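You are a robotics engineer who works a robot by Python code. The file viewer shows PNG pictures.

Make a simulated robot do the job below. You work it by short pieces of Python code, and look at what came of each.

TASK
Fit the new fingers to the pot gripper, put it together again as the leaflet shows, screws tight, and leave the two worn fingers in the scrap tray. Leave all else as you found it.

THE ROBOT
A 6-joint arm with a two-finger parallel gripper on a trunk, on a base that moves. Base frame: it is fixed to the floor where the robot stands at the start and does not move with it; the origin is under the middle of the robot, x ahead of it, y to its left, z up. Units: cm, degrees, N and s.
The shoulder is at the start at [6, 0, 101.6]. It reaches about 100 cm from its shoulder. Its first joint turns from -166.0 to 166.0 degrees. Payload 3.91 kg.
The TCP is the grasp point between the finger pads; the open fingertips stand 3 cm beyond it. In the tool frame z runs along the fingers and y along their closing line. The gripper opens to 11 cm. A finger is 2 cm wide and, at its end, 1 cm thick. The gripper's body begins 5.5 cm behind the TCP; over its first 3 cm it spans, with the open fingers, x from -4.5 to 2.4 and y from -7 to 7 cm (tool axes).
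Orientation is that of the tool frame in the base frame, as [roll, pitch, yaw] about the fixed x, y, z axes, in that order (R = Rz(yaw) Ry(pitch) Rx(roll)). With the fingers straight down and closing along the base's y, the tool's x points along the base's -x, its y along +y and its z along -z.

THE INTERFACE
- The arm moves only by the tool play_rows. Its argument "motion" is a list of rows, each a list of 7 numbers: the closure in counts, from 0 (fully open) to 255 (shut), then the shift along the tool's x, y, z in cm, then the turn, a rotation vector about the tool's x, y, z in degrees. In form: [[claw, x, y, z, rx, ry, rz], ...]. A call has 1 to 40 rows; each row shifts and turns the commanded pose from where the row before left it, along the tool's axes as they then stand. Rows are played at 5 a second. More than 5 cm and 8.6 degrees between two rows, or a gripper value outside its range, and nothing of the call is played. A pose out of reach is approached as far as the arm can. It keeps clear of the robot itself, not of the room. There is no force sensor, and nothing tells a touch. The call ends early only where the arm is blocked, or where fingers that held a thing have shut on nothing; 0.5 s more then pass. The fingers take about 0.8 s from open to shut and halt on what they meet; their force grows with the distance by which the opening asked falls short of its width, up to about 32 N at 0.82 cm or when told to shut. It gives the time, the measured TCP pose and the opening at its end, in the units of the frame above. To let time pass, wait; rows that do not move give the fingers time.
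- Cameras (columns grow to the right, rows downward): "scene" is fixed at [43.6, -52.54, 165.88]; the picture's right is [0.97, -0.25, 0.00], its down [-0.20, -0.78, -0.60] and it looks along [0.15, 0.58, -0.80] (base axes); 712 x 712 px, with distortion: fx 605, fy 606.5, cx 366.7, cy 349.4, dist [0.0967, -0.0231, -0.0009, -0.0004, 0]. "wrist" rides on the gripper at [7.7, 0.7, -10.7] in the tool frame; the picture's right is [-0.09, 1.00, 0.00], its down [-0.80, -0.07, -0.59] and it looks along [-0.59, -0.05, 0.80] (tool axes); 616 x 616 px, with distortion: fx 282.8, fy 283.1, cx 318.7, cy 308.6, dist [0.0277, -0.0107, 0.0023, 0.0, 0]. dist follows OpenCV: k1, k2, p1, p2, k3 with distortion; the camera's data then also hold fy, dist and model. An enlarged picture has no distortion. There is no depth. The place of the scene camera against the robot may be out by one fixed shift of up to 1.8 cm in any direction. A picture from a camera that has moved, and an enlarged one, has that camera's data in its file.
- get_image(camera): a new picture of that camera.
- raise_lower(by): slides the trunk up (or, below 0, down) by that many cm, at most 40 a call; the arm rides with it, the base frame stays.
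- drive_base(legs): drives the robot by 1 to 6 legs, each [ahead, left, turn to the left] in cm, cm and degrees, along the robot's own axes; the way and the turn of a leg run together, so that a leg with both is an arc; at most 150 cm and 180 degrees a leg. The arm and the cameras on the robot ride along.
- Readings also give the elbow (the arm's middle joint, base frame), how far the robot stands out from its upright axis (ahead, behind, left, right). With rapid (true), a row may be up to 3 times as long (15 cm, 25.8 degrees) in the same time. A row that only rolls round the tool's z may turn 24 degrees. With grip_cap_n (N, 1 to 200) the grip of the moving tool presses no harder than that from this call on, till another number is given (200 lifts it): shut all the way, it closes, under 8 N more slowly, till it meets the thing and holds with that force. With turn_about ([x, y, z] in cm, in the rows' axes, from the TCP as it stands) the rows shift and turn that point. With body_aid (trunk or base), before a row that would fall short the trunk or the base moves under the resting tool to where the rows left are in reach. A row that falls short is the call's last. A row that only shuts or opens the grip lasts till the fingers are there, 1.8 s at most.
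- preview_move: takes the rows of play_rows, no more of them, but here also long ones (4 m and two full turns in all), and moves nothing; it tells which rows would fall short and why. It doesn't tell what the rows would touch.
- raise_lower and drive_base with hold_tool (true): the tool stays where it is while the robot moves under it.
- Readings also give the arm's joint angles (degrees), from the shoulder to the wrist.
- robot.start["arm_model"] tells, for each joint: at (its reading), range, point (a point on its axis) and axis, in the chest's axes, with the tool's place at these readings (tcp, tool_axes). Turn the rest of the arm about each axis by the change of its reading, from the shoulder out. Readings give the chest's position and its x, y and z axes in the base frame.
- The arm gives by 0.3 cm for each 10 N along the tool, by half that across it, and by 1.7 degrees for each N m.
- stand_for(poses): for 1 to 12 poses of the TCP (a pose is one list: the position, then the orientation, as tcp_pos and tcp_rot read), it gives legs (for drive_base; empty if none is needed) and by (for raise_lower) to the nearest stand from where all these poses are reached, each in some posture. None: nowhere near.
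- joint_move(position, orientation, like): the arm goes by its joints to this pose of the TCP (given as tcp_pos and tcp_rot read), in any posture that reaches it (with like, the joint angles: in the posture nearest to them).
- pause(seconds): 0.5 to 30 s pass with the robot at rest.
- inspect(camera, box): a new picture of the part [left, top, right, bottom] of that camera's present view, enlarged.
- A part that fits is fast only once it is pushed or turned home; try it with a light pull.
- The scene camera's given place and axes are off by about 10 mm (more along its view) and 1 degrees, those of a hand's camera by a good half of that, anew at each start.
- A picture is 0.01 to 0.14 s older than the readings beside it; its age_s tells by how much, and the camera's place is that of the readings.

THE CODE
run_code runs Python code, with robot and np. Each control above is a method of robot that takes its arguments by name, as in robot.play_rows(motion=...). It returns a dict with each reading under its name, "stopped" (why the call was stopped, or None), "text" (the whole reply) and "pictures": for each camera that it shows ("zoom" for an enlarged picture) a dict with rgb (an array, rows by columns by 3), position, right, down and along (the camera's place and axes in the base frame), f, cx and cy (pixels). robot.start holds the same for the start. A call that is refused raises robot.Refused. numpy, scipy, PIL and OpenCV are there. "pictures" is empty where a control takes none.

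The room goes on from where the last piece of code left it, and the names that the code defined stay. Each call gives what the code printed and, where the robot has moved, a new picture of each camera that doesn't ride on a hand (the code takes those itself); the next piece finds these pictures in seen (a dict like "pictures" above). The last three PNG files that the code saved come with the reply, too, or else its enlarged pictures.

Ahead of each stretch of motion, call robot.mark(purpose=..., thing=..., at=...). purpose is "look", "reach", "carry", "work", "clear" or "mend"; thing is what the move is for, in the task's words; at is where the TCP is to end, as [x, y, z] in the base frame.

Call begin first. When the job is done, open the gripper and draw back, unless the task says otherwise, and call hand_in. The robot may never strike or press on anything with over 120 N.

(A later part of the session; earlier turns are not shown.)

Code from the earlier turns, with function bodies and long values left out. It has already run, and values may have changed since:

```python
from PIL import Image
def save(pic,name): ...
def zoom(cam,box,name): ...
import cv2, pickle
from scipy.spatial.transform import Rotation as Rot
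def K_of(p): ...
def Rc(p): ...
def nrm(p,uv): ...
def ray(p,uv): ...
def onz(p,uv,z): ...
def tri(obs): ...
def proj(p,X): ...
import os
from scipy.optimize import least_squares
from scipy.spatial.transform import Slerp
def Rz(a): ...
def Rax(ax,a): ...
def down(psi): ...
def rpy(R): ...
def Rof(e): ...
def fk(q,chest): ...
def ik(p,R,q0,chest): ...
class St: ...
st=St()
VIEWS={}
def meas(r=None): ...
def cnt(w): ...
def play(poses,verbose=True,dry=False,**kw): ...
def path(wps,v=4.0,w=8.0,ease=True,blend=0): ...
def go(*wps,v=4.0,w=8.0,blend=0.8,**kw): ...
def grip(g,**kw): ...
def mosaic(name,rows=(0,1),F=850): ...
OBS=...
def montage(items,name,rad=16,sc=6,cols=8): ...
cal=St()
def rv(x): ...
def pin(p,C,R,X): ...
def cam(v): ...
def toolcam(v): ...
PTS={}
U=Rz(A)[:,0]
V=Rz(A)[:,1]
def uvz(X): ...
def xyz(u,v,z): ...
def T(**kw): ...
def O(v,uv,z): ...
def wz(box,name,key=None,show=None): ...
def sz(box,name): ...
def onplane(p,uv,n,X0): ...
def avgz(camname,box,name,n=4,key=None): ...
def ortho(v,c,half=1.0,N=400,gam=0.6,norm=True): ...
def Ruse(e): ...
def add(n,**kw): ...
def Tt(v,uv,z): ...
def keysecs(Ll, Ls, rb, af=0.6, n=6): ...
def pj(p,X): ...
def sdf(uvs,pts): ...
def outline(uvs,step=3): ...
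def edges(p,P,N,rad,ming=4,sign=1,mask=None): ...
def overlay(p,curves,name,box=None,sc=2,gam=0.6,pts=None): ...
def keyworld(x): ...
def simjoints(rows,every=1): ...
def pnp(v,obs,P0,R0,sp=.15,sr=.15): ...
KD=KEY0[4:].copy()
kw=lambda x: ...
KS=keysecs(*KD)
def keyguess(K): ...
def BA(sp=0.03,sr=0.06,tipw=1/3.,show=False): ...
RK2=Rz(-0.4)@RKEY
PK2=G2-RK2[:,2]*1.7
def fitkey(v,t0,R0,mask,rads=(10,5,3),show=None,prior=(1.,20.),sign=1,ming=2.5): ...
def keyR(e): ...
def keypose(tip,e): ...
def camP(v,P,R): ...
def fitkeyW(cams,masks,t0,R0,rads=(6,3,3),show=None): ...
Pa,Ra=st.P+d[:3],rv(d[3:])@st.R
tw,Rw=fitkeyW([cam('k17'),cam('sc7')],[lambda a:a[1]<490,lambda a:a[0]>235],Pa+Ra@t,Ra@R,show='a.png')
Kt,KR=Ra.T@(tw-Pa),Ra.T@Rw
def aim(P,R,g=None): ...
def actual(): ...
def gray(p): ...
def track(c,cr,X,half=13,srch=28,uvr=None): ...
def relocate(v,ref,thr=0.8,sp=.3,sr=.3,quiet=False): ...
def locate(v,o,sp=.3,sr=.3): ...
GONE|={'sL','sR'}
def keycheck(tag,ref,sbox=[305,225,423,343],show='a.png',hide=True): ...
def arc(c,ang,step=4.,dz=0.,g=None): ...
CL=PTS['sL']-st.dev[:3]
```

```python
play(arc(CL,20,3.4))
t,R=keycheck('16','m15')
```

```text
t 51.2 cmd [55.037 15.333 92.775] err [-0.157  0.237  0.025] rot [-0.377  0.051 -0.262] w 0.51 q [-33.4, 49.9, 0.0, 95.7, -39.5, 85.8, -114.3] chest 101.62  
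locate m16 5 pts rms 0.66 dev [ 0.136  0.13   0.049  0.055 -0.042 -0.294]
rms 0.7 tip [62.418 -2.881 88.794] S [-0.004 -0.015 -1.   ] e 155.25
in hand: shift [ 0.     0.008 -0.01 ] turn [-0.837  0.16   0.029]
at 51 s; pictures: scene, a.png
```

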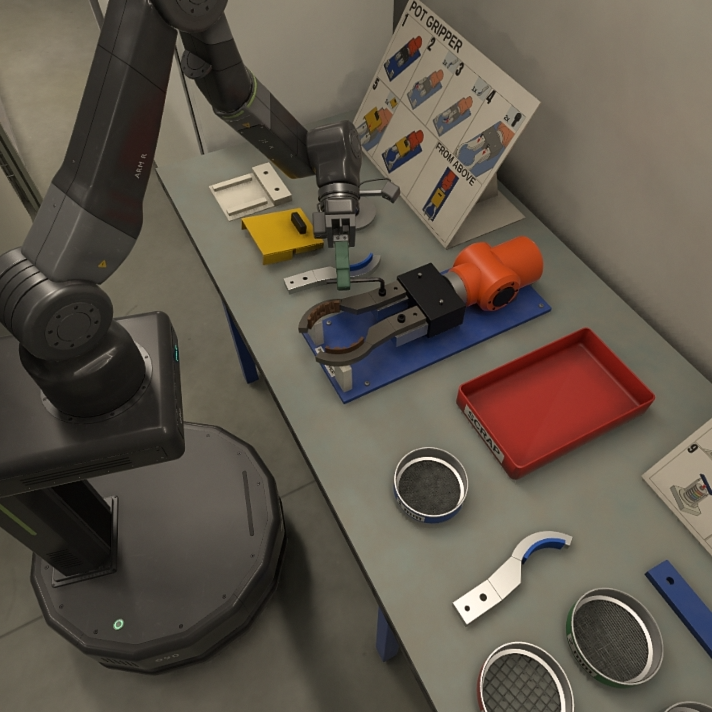

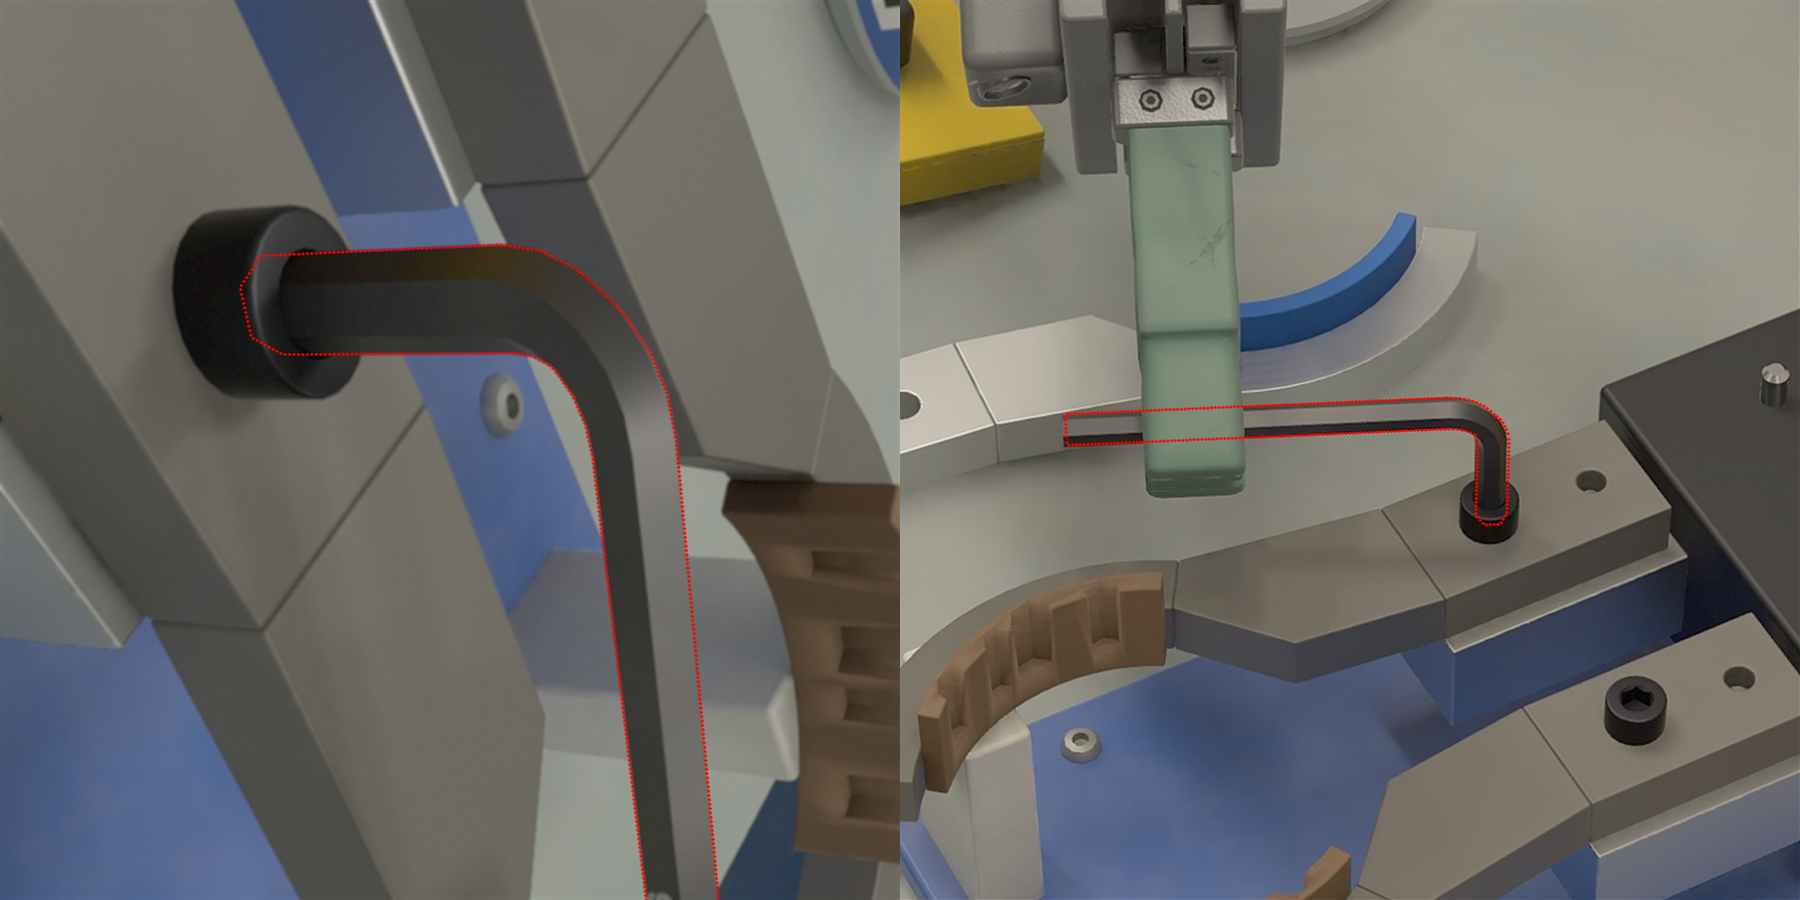

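```python
rows=arc(CL,55,7,dz=0.03);play(rows)
robot.mark(purpose='carry',thing='hex key to the right screw',at=keypose(PTS['sR']-[0,0,.4],120)[0].tolist())
go((st.P+[0,0,1.9],None,None),v=0.8,grip_cap_n=20)
a=avgz('wrist',[170,100,273,203],'k18',3);z=avgz('scene',[305,225,423,343],'s18',4)
Image.fromarray(np.hstack([overlay(a,[],None,sc=600.5/616),ortho('s18',uvz(PTS['sL']),norm=60,N=600),ortho(camP('k18',*actual()),uvz(PTS['sL']),norm=60,N=600)])).save('a.png')
```

```text
t 53.2 cmd [55.62   9.37  92.805] err [-0.16   0.1    0.125] rot [-0.471 -0.211 -0.061] w 0.51 q [-18.3, 39.1, 0.0, 130.1, -110.9, 56.0, -101.9] chest 101.64  
t 54.6 cmd [55.62   9.37  94.705] err [-0.19   0.26   0.025] rot [-0.4   -0.281 -0.161] w 0.55 q [-19.0, 35.7, 0.0, 129.9, -107.7, 55.0, -106.2] chest 101.63
at 55 s; pictures: scene, a.png
```

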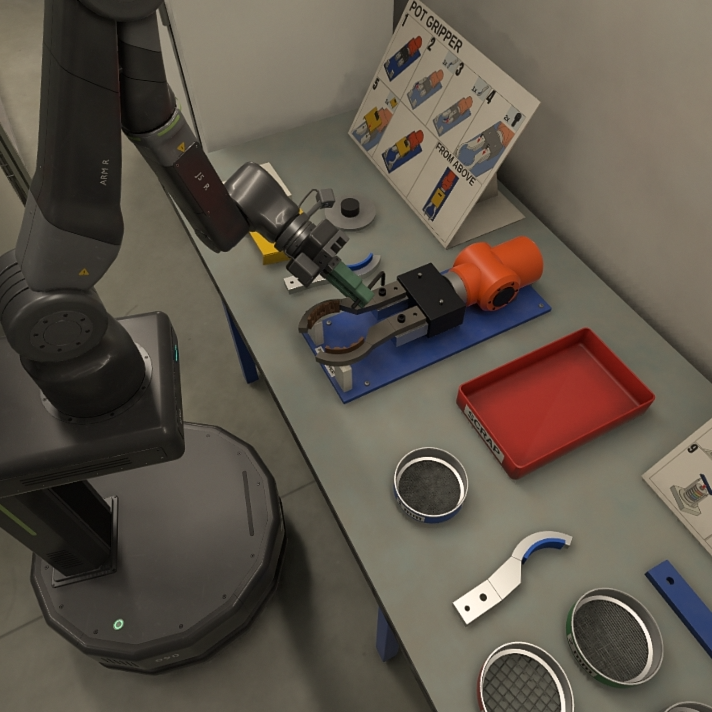

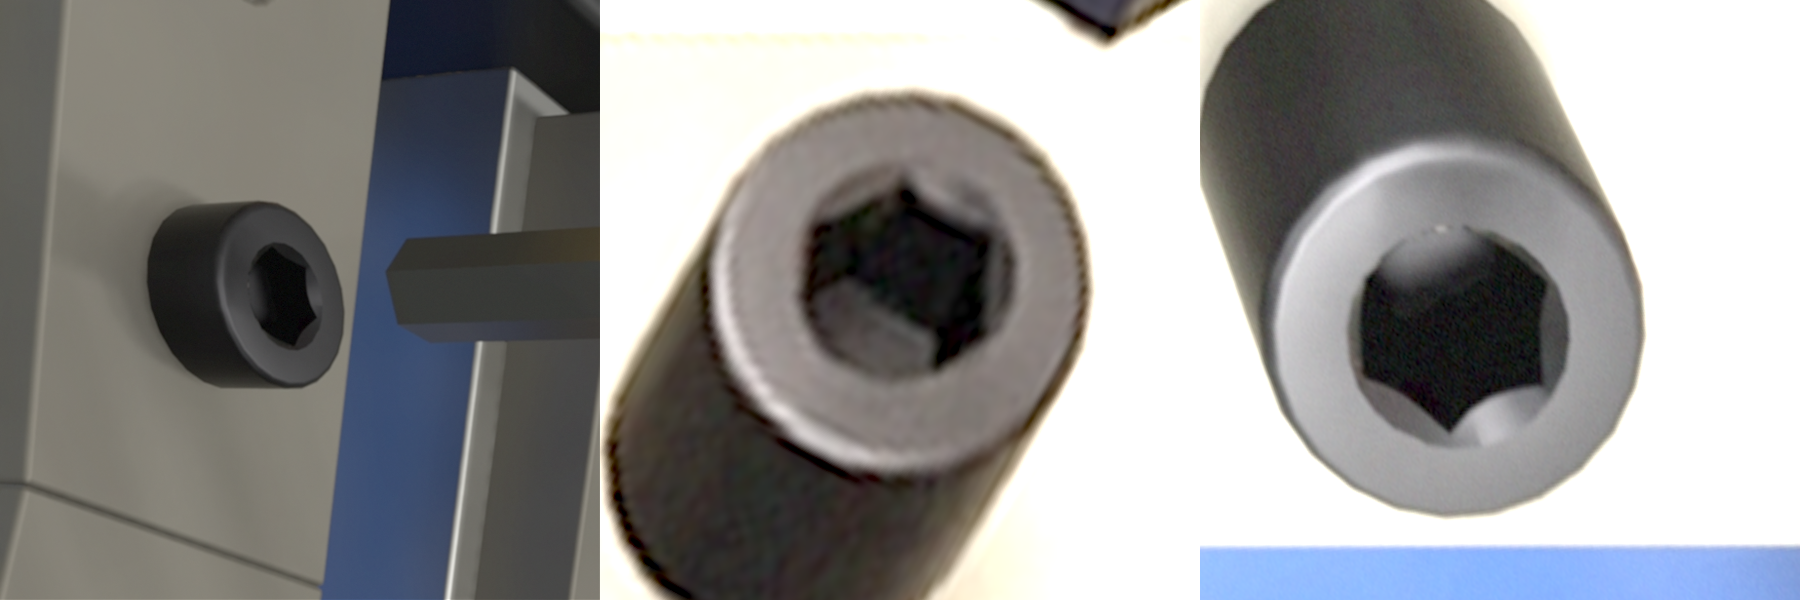

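```python
def relocate(v,ref=None,thr=0.8,sp=.3,sr=.3):
    c=camP(v,*actual());o={}
    for n in OBS:
        if n not in PTS or n in GONE: continue
        X=PTS[n];dirn=lambda c:(c['position']-X)/np.linalg.norm(c['position']-X)
        refs=sorted([r for r in OBS[n] if r in REFS and r!=v],key=lambda r:-dirn(cam(r))@dirn(c))[:2]
        res=[track(c,cam(r),X,uvr=OBS[n][r]) for r in refs]
        if res:
            uv,s=max(res,key=lambda a:a[1])
            if s>thr: o[n]=uv
    return locate(v,o,sp,sr)
REFS={'m1','m2','m3','m4','m7','m8','m9','m10','m11','m12','sc3'}
GONE|={'covFR','covFL','covBR','covBL','six'}
go(aim(*keypose((PTS['sR']+PTS['sL'])/2+[0,0,1.7],193)),aim(*keypose(PTS['sR']+[0,0,1.2],180)),aim(*keypose(PTS['sR']+[0,0,.4],180)),v=2,w=6,blend=.5)
t,R=keycheck('19',None,sbox=[315,240,433,358],hide=False);print(uvz(PTS['sR']));save(VIEWS['m19'],'b.png')
```

```text
t 56.6 cmd [56.165  6.438 93.61 ] err [-0.315  0.162  0.01 ] rot [-0.158 -0.013 -0.141] w 0.55 q [-23.2, 42.1, 0.0, 115.9, -70.9, 65.3, -114.2] chest 101.63  
  dropped [('Lj1', np.float64(36.1)), ('Re1', np.float64(3.7))]
locate m19 6 pts rms 1.24 dev [-0.005  0.148  0.017  0.113 -0.505  0.024]
rms 0.65 tip [62.345 -9.023 89.692] S [-0.  0. -1.] e 179.6
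in hand: shift [ 0.027  0.007 -0.11 ] turn [ 0.078 -0.864 -0.052]
[62.439 -9.203 89.211]
at 57 s; pictures: scene, a.png, b.png
```

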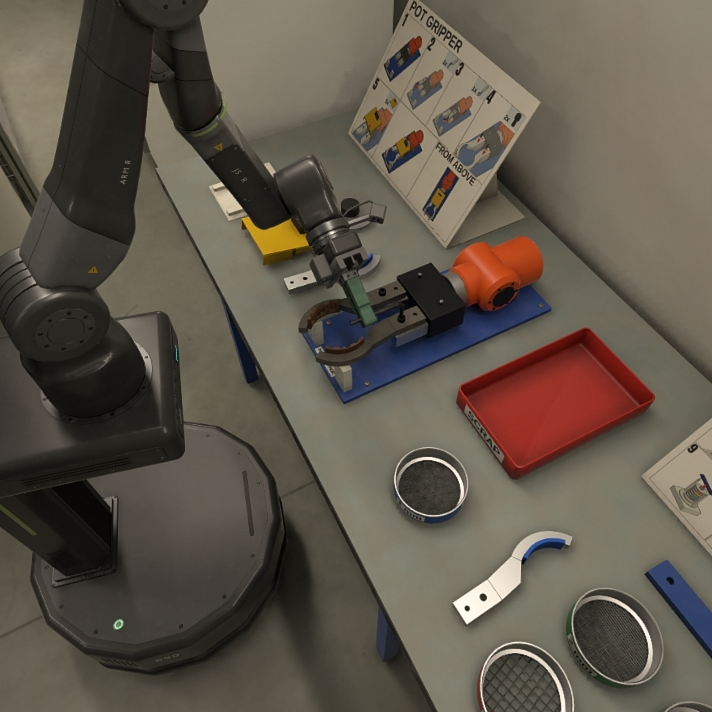

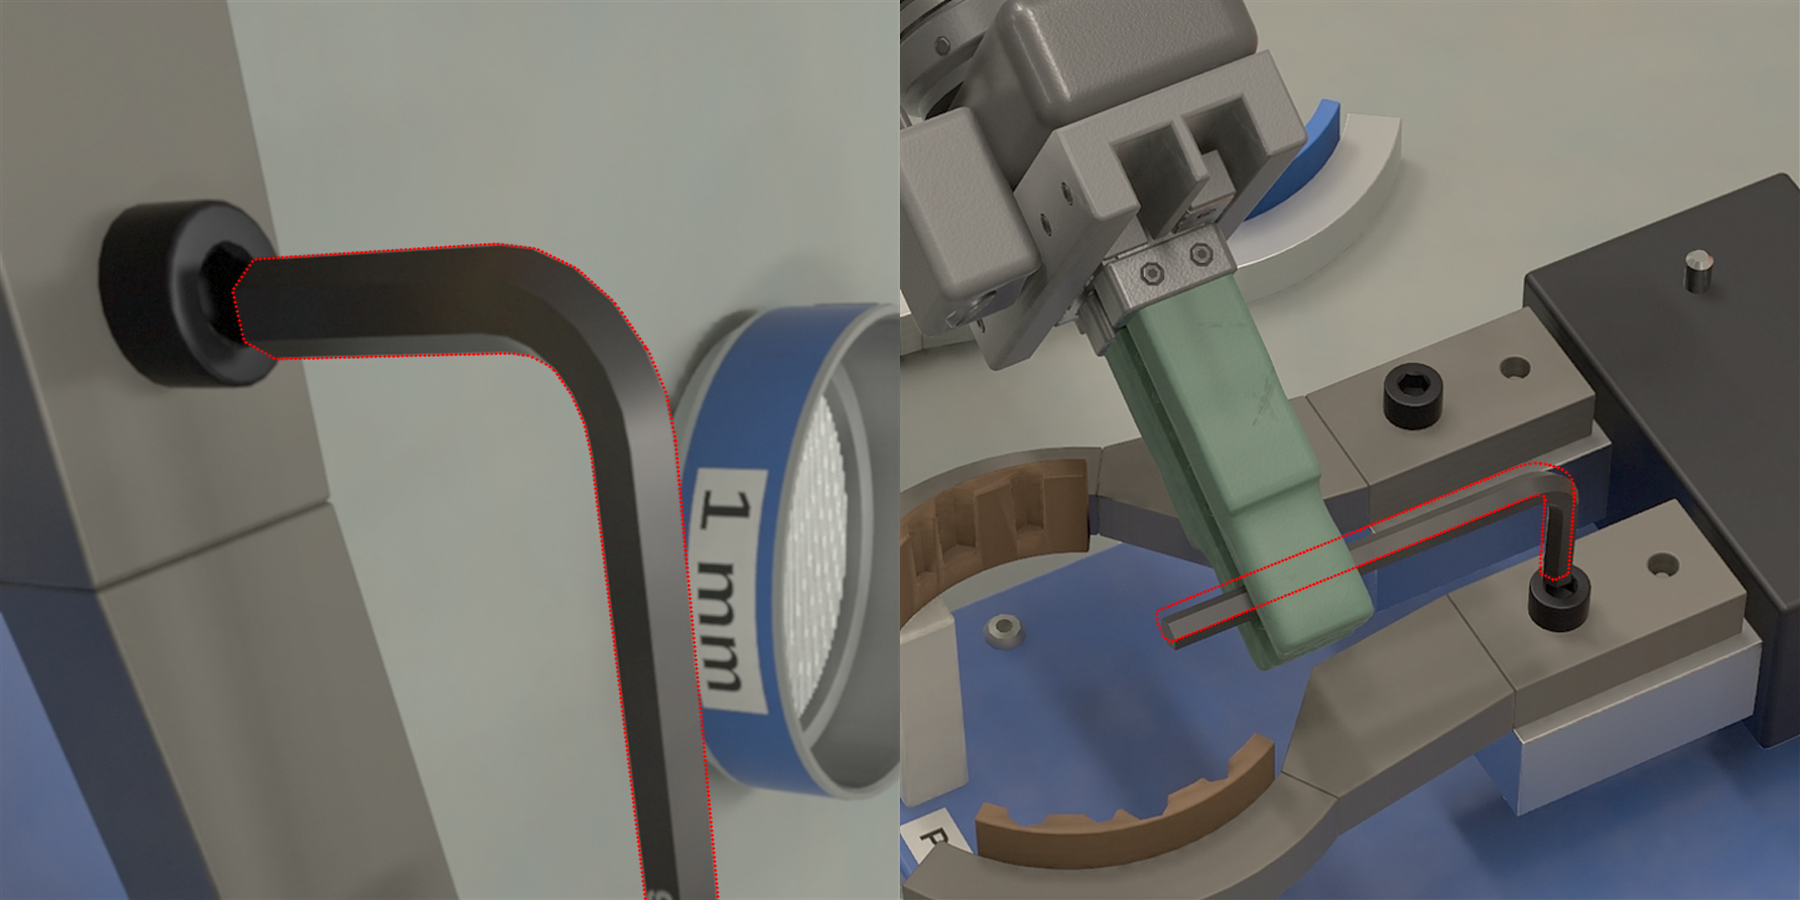

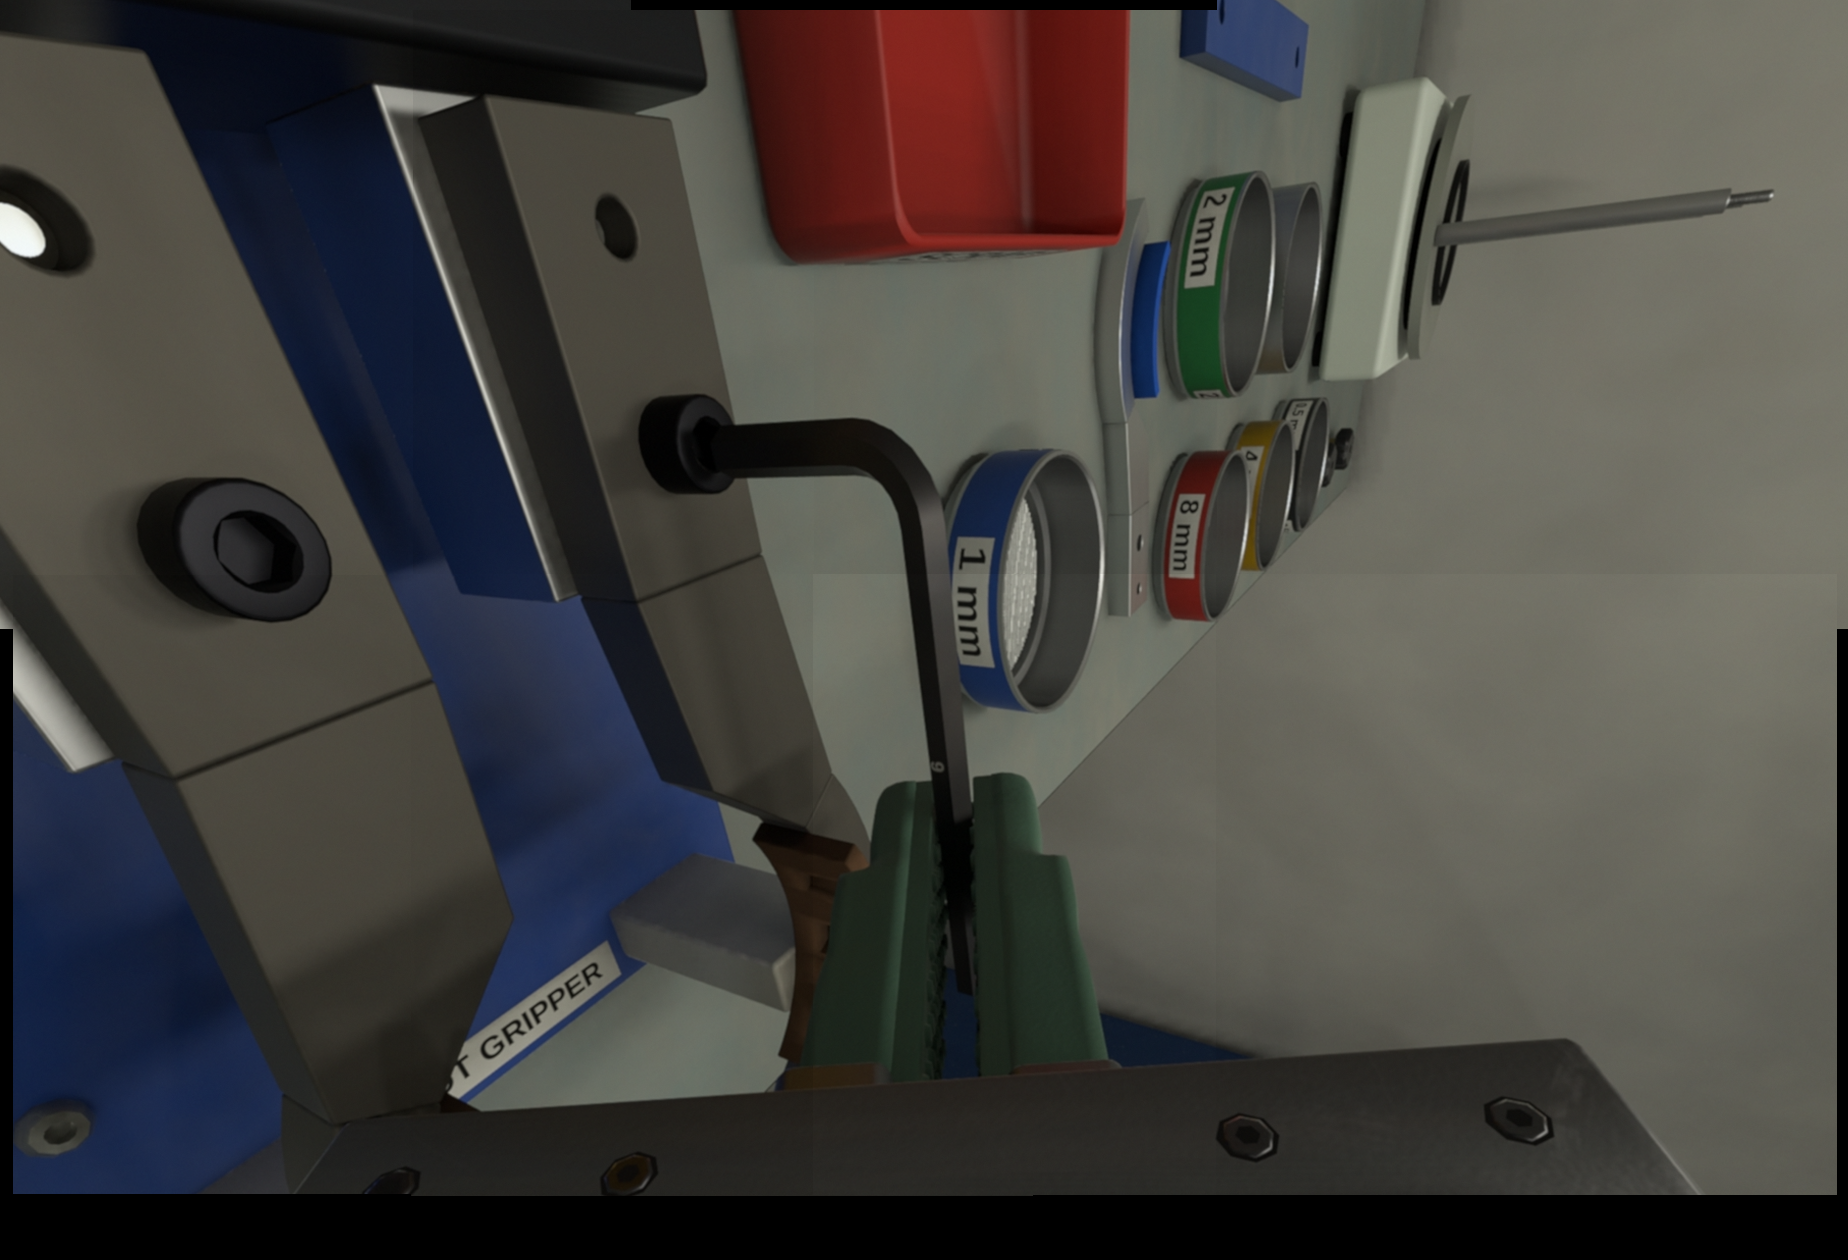

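```python
o19=dict(boltFL=(60,1131),Lj2=(176,778),Lj1=(434,682),oLelb=(513,918),oLj=(333,1124),Rj2=(639,601),Rj1=(762,555),oRj=(833,774),oRelb=(718,799),jawR2=(558,601),pR=(616,227.5),Re1=(671,118),Le1=(146,50),Bbig=(1139,542),Bc1=(1131,516))
locate('m19',o19);REFS.add('m19')
Pa,Ra=actual();print(uvz(Pa+Ra@(Kt+KR[:,0]*KD[1])),uvz(Ra@KR[:,0]),uvz(Ra@KR[:,1]))
def ring(c,r,n=48,R=np.eye(3)): a=np.linspace(0,2*np.pi,n,endpoint=False);return np.array(c)+r*np.stack([np.cos(a),np.sin(a),0*a],1)@R.T
def showkey(vs,extra=[],name='a.png'):
    Pa,Ra=actual();M=KS@(Ra@KR).T+Pa+Ra@Kt
    Image.fromarray(np.hstack([overlay(c,[(outline(pj(c,M))[0],(255,0,0))]+[(pj(c,e),(0,255,0)) for e in extra],None,sc=900.5/c['rgb'].shape[0]) for c in map(cam,vs)])).save(name)
showkey(['k19','s19'],[ring(PTS['sR'],.65),ring(PTS['sR']-[0,0,.8],.65)])
```

```text
dropped [('Lj1', np.float64(3.6)), ('oRelb', np.float64(9.2)), ('Re1', np.float64(3.6))]
locate m19 12 pts rms 1.73 dev [ 0.022  0.193  0.098  0.107  0.003 -0.042]
[62.348 -9.081 89.655] [-0.001  0.001 -1.   ] [-1.    -0.004  0.001]
at 57 s; pictures: a.png
```

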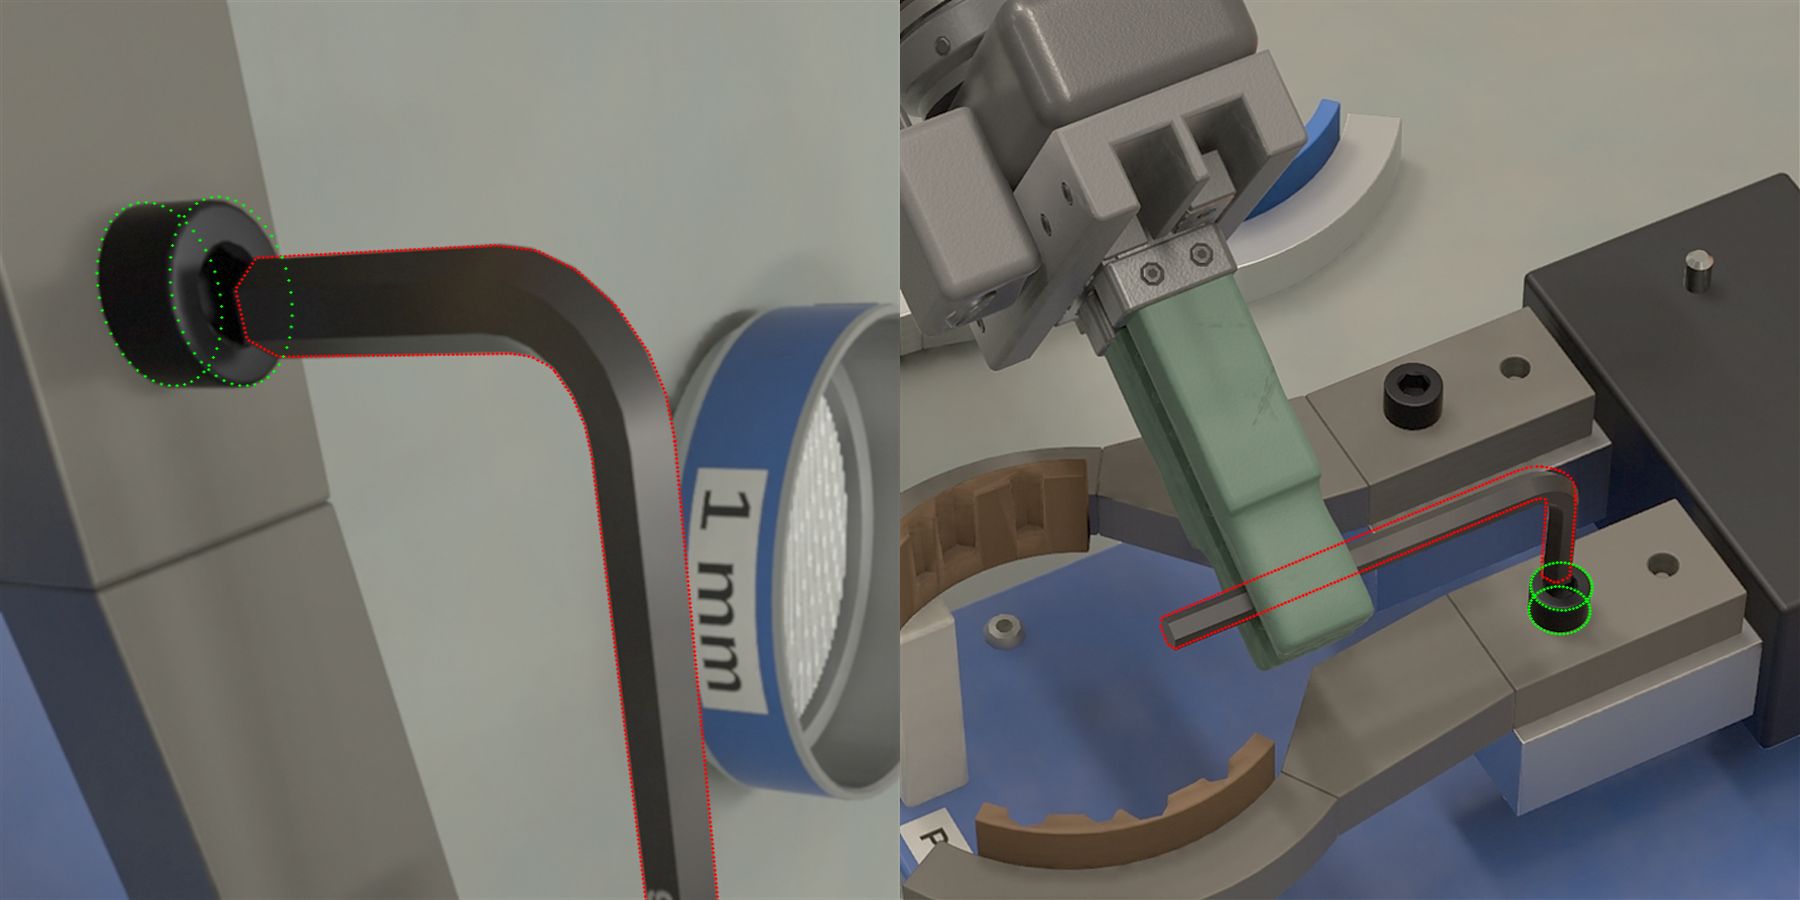

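```python
tg=PTS['sR']+0.02*V-0.01*U
robot.mark(purpose='work',thing='right screw, with the hex key',at=keypose(tg-[0,0,.4],180)[0].tolist())
a1=aim(*keypose(tg+[0,0,.2],180),255);a2=aim(*keypose(tg-[0,0,.42],180),255)
play([a1]+[(a1[0]+(a2[0]-a1[0])*k,a1[1],255) for k in(.12,.4,.7,1)])
m=mosaic('m20');relocate('m20');os.remove('m20.png');avgz('wrist',[195,95,355,255],'k20',2,key='m20');avgz('scene',[315,240,433,358],'s20',2)
Pa,Ra=actual();print(uvz(Pa+Ra@(Kt+KR[:,0]*KD[1])))
showkey(['k20','s20'],[ring(PTS['sR'],.65)])
```

```text
t 57.9 cmd [56.265  6.392 92.741] err [-0.255  0.278  0.139] rot [-0.08  -0.063  0.211] w 0.55 q [-22.9, 43.3, 0.0, 116.0, -71.8, 64.8, -112.8] chest 101.63  
  dropped [('Lj1', np.float64(16.9)), ('Re1', np.float64(6.3))]
locate m20 11 pts rms 1.79 dev [ 0.014  0.188  0.105  0.136 -0.024  0.256]
[62.429 -9.152 88.801]
at 58 s; pictures: scene, a.png
```

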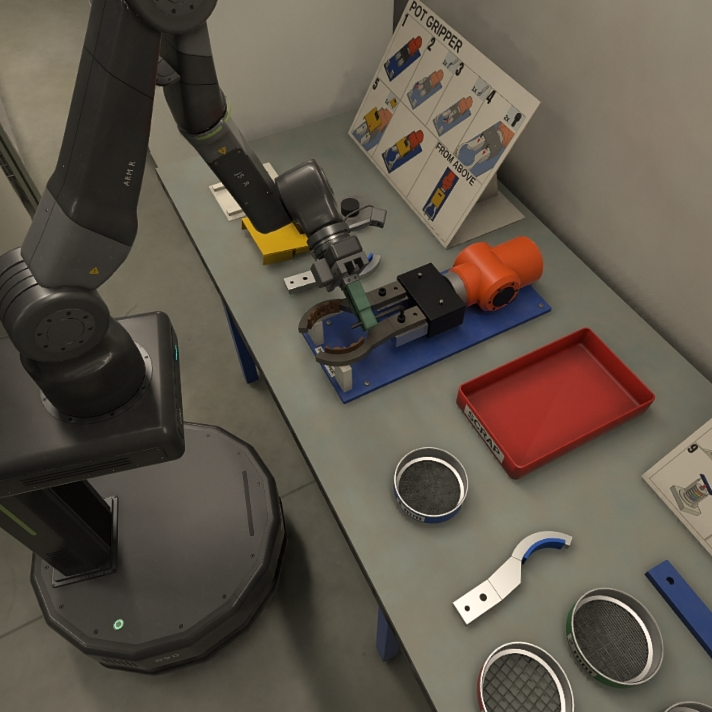

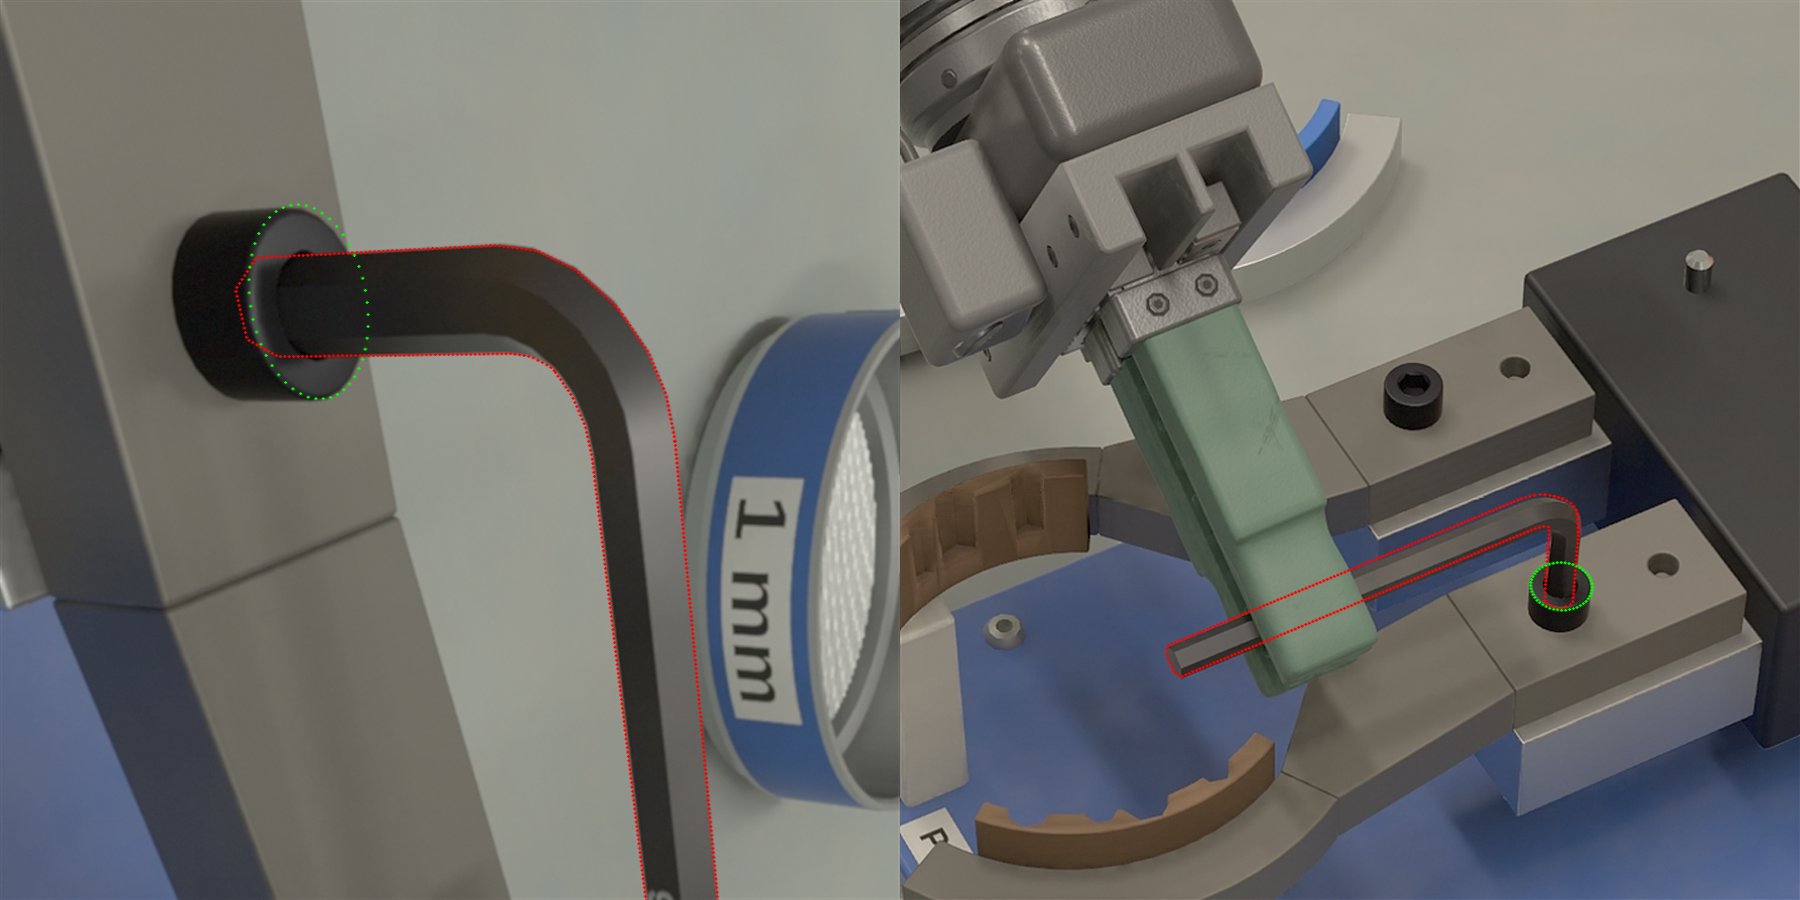

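```python
REFS.add('m20');CR=PTS['sR']-st.dev[:3];DEV0=st.dev.copy()
def load(tag):
    m=mosaic('m'+tag);relocate('m'+tag);os.remove('m'+tag+'.png');d=st.dev-DEV0
    dt=st.R.T@d[:3];F=-st.R@(dt*np.array([66.7,66.7,33.3]));print('give tool',dt,'rot',d[3:],'force on key',uvz(F));return d
robot.mark(purpose='work',thing='right screw: loosen with the hex key',at=(CR+Rz(42)@(st.P-CR)).tolist())
play(arc(CR,4,2,dz=-.04),grip_cap_n=200);load('21')
play(arc(CR,4,2));load('22')
avgz('wrist',[195,95,355,255],'k22',2,key='m22');avgz('scene',[315,240,433,358],'s22',2);showkey(['k22','s22'],[ring(PTS['sR'],.65)])
```

```text
t 58.8 cmd [56.298  5.941 92.701] err [-0.268  0.319  0.089] rot [-0.232 -0.229 -0.089] w 0.53 q [-21.6, 42.7, 0.0, 118.4, -77.2, 62.7, -111.3] chest 101.63  
  dropped [('Bbig', np.float64(3.9)), ('pR', np.float64(3.6)), ('Lj1', np.float64(31.2)), ('Re1', np.float64(4.7))]
locate m21 8 pts rms 1.39 dev [0.036 0.243 0.165 0.186 0.025 0.081]
give tool [ 0.039  0.03  -0.068] rot [ 0.05   0.049 -0.175] force on key [-2.506 -1.174 -2.866]
t 59.6 cmd [56.363  5.495 92.701] err [-0.283  0.175  0.049] rot [-0.031 -0.166  0.011] w 0.53 q [-19.9, 42.0, 0.0, 120.8, -83.4, 60.7, -109.9] chest 101.63  
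  dropped [('oLelb', np.float64(27.5)), ('Bbig', np.float64(3.7)), ('pR', np.float64(4.3)), ('Lj1', np.float64(21.6))]
locate m22 8 pts rms 1.43 dev [0.041 0.252 0.186 0.148 0.14  0.229]
give tool [ 0.05   0.047 -0.082] rot [ 0.012  0.164 -0.027] force on key [-3.168 -1.281 -4.063]
at 60 s; pictures: scene, a.png
```

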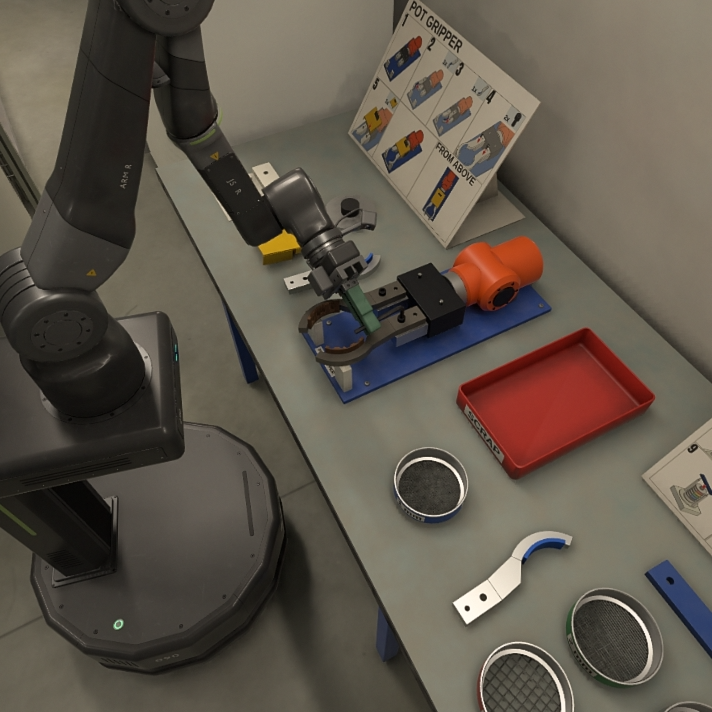

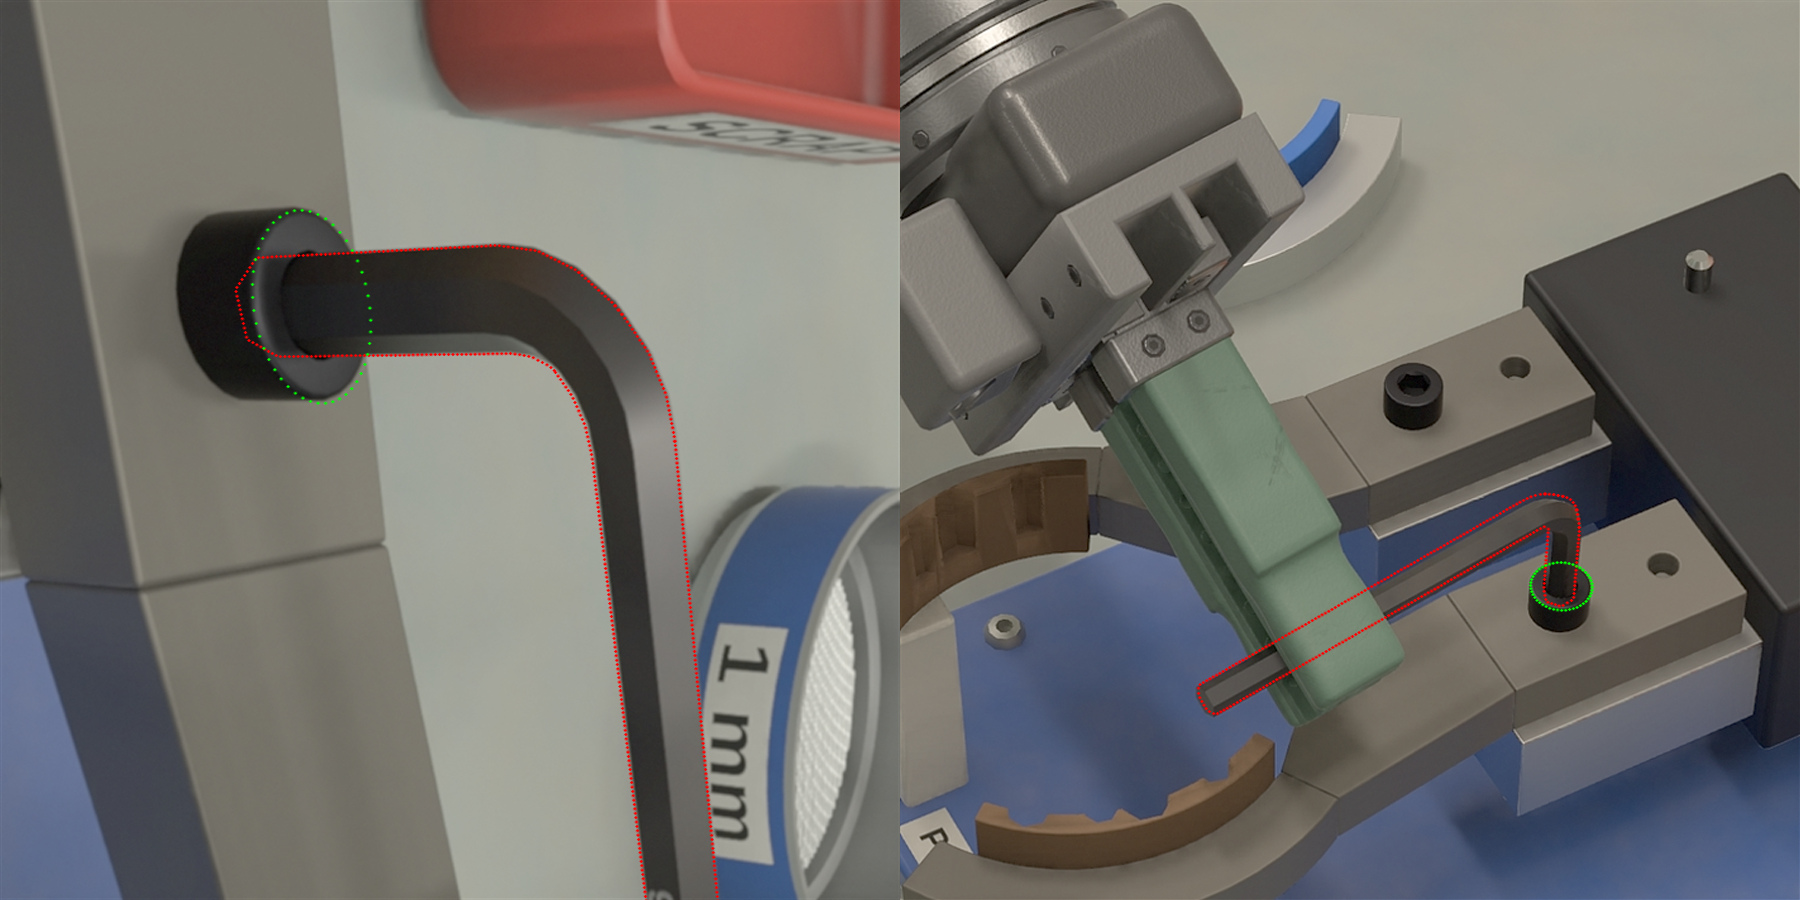

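```python
rows=arc(CR,34,6,dz=0.03);simjoints(rows,2);play(rows);load('23')
robot.mark(purpose='carry',thing='hex key, laid at hand on the gripper body',at=PK2.tolist())
go((st.P+[0,0,1.9],None,None),v=0.9,grip_cap_n=20)
a=avgz('wrist',[170,100,273,203],'k24',3);z=avgz('scene',[315,240,433,358],'s24',4)
Image.fromarray(np.hstack([overlay(a,[],None,sc=600.5/616),ortho('s24',uvz(PTS['sR']),norm=60,N=600),ortho(camP('k24',*actual()),uvz(PTS['sR']),norm=60,N=600)])).save('a.png')
sl=Slerp([0,1],Rot.from_matrix([st.R,RK2]))
rows=path([(st.P+xyz(1.5,4,2.0),Rz(-15)@sl(.25).as_matrix(),None),(xyz(63,-1,96),Rz(-12)@sl(.65).as_matrix(),None),(PK2+[0,0,2.5],sl(.96).as_matrix(),None),(PK2+[0,0,1.0],RK2,None)],v=2.5,w=7,blend=.8)
simjoints(rows,1)
for p_,R_,_ in rows[::2]: print(uvz(p_+R_@(Kt+KR[:,0]*KD[1])).round(1),uvz(p_+R_@(Kt+KR[:,1]*KD[0])).round(1),uvz(p_+R_@np.array([2.2,-5.5,-5.5])).round(1))
```

```text
0 [55.9 -9.5 92.7] [ -16.   41.    0.  123.  -93.   58. -108.] 0.0 wrist [ 51.6   7.7 102.9]
2 [ 56.1 -10.8  92.7] [  -8.   40.    0.  128. -115.   54. -103.] 0.0 wrist [ 48.4   5.2 103. ]
4 [ 56.5 -12.   92.7] [   3.   39.    0.  129. -139.   51.  -99.] 0.0 wrist [ 45.8   2.2 103. ]
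5 [ 56.8 -12.6  92.7] [   8.   38.    0.  129. -151.   49.  -97.] 0.0 wrist [ 44.8   0.5 103. ]
t 61.1 cmd [58.094  2.131 92.731] err [-0.234  0.139  0.039] rot [ 0.151 -0.209  0.011] w 0.53 q [7.7, 37.9, 0.0, 129.7, -151.0, 49.1, -96.8] chest 101.63  
locate m23 6 pts rms 1.43 dev [ 0.048  0.154  0.017  0.151 -0.234  0.329]
give tool [-0.01  -0.053  0.085] rot [ 0.015 -0.21   0.073] force on key [0.051 0.952 4.475]
t 62.1 cmd [58.094  2.131 94.631] err [-0.254  0.239 -0.041] rot [-0.215  0.146  0.011] w 0.5 q [7.1, 34.4, 0.0, 129.6, -148.2, 46.1, -100.0] chest 101.63  
0 [ 56.8 -12.4  94.7] [   6.   34.    0.  129. -145.   45.  -99.] 0.0 wrist [ 45.2   1.  105.1]
1 [ 57.  -11.9  95. ] [   3.   34.    0.  129. -137.   45.  -99.] 0.0 wrist [ 46.1   1.8 105.6]
2 [ 57.2 -11.4  95.2] [  -1.   33.    0.  128. -127.   44.  -99.] 0.0 wrist [ 47.3   2.7 106.4]
3 [ 57.4 -10.8  95.5] [  -5.   33.    0.  127. -117.   44.  -99.] 0.0 wrist [ 48.5   3.6 107.1]
4 [ 57.6 -10.2  95.8] [  -8.   32.    0.  125. -107.   43. -100.] 0.0 wrist [ 49.7   4.3 107.9]
5 [57.8 -9.7 96.1] [ -11.   32.    0.  123.  -98.   44. -100.] 0.0 wrist [ 50.9   4.8 108.8]
6 [58.1 -9.1 96.4] [ -13.   31.    0.  121.  -88.   44. -101.] 0.0 wrist [ 52.    5.3 109.7]
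7 [58.4 -8.5 96.6] [ -16.   31.    0.  119.  -79.   45. -102.] 0.0 wrist [ 53.2   5.7 110.5]
8 [58.8 -7.6 96.6] [ -17.   31.    0.  117.  -74.   44. -100.] 0.0 wrist [ 53.9   5.9 111.2]
9 [59.4 -6.7 96.5] [-18.  31.   0. 115. -68.  43. -99.] 0.0 wrist [ 54.7   6.1 111.8]
10 [60.  -5.8 96.4] [-19.  31.   0. 114. -63.  42. -97.] 0.0 wrist [ 55.4   6.2 112.3]
11 [60.5 -5.  96.3] [-20.  31.   0. 112. -59.  42. -94.] 0.0 wrist [ 55.9   6.3 112.8]
12 [61.1 -4.1 96.3] [-20.  31.   0. 111. -54.  40. -92.] 0.0 wrist [ 56.4   6.4 113.3]
13 [61.6 -3.2 96.2] [-21.  30.   0. 110. -50.  39. -89.] 0.0 wrist [ 56.8   6.4 113.7]
14 [62.2 -2.3 96.1] [-21.  30.   0. 109. -47.  38. -85.] 0.0 wrist [ 57.1   6.4 114. ]
15 [62.8 -1.4 96. ] [-21.  30.   0. 108. -44.  36. -82.] 0.0 wrist [ 57.3   6.4 114.1]
16 [63.4 -0.8 95.7] [-21.  30.   0. 107. -40.  33. -79.] 0.0 wrist [ 57.4   5.9 114.1]
17 [64.  -0.4 95.1] [-20.  31.   0. 107. -36.  30. -78.] 0.0 wrist [ 57.5   5.  113.8]
18 [64.6 -0.  94.6] [-19.  31.   0. 106. -32.  26. -77.] 0.0 wrist [ 57.4   4.1 113.3]
19 [65.3  0.3 94. ] [-19.  32.   0. 106. -27.  22. -77.] 0.0 wrist [ 57.3   3.3 112.7]
20 [65.9  0.7 93.5] [-18.  33.   0. 106. -22.  18. -77.] 0.0 wrist [ 57.2   2.5 111.9]
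21 [66.4  1.  92.7] [-17.  34.   0. 106. -14.  13. -80.] 0.0 wrist [ 56.8   1.8 110.8]
22 [66.6  1.1 91.9] [-17.  35.   0. 106. -10.  11. -80.] 0.0 wrist [ 56.6   1.4 109.8]
23 [66.6  1.1 91.4] [-17.  35.   0. 106.  -7.   9. -81.] 0.0 wrist [ 56.4   1.2 109.1]
[62.6 -9.3 90.8] [ 55.6 -15.2  93.9] [53.7 -5.2 92.8]
[63.7 -9.  92. ] [ 55.5 -13.8  94. ] [55.5 -3.6 94. ]
[64.7 -8.8 93.3] [ 55.6 -12.2  94.2] [57.5 -2.2 95.4]
[65.4 -8.9 94.4] [ 55.9 -10.5  94.4] [59.4 -1.2 96.9]
[66.3 -8.5 95.2] [56.7 -8.3 94.3] [61.5 -0.2 98.3]
[67.3 -7.7 95.7] [58.  -5.9 93.8] [63.4  0.8 99.4]
[68.1 -6.9 96. ] [59.5 -3.4 93.5] [ 65.1   1.5 100.6]
[68.8 -6.1 96.1] [61.  -1.  93.4] [ 66.4   2.  101.6]
[69.3 -5.6 95.7] [62.7  1.  93. ] [ 67.4   1.9 102.1]
[70.  -5.5 94.3] [64.5  2.2 92.3] [ 68.2   1.  101.7]
[70.6 -5.2 92.7] [66.2  3.3 91.6] [ 68.8   0.1 101. ]
[70.8 -5.1 90.6] [67.4  3.9 90.5] [68.8 -0.8 99.5]
at 62 s; pictures: scene, a.png
```

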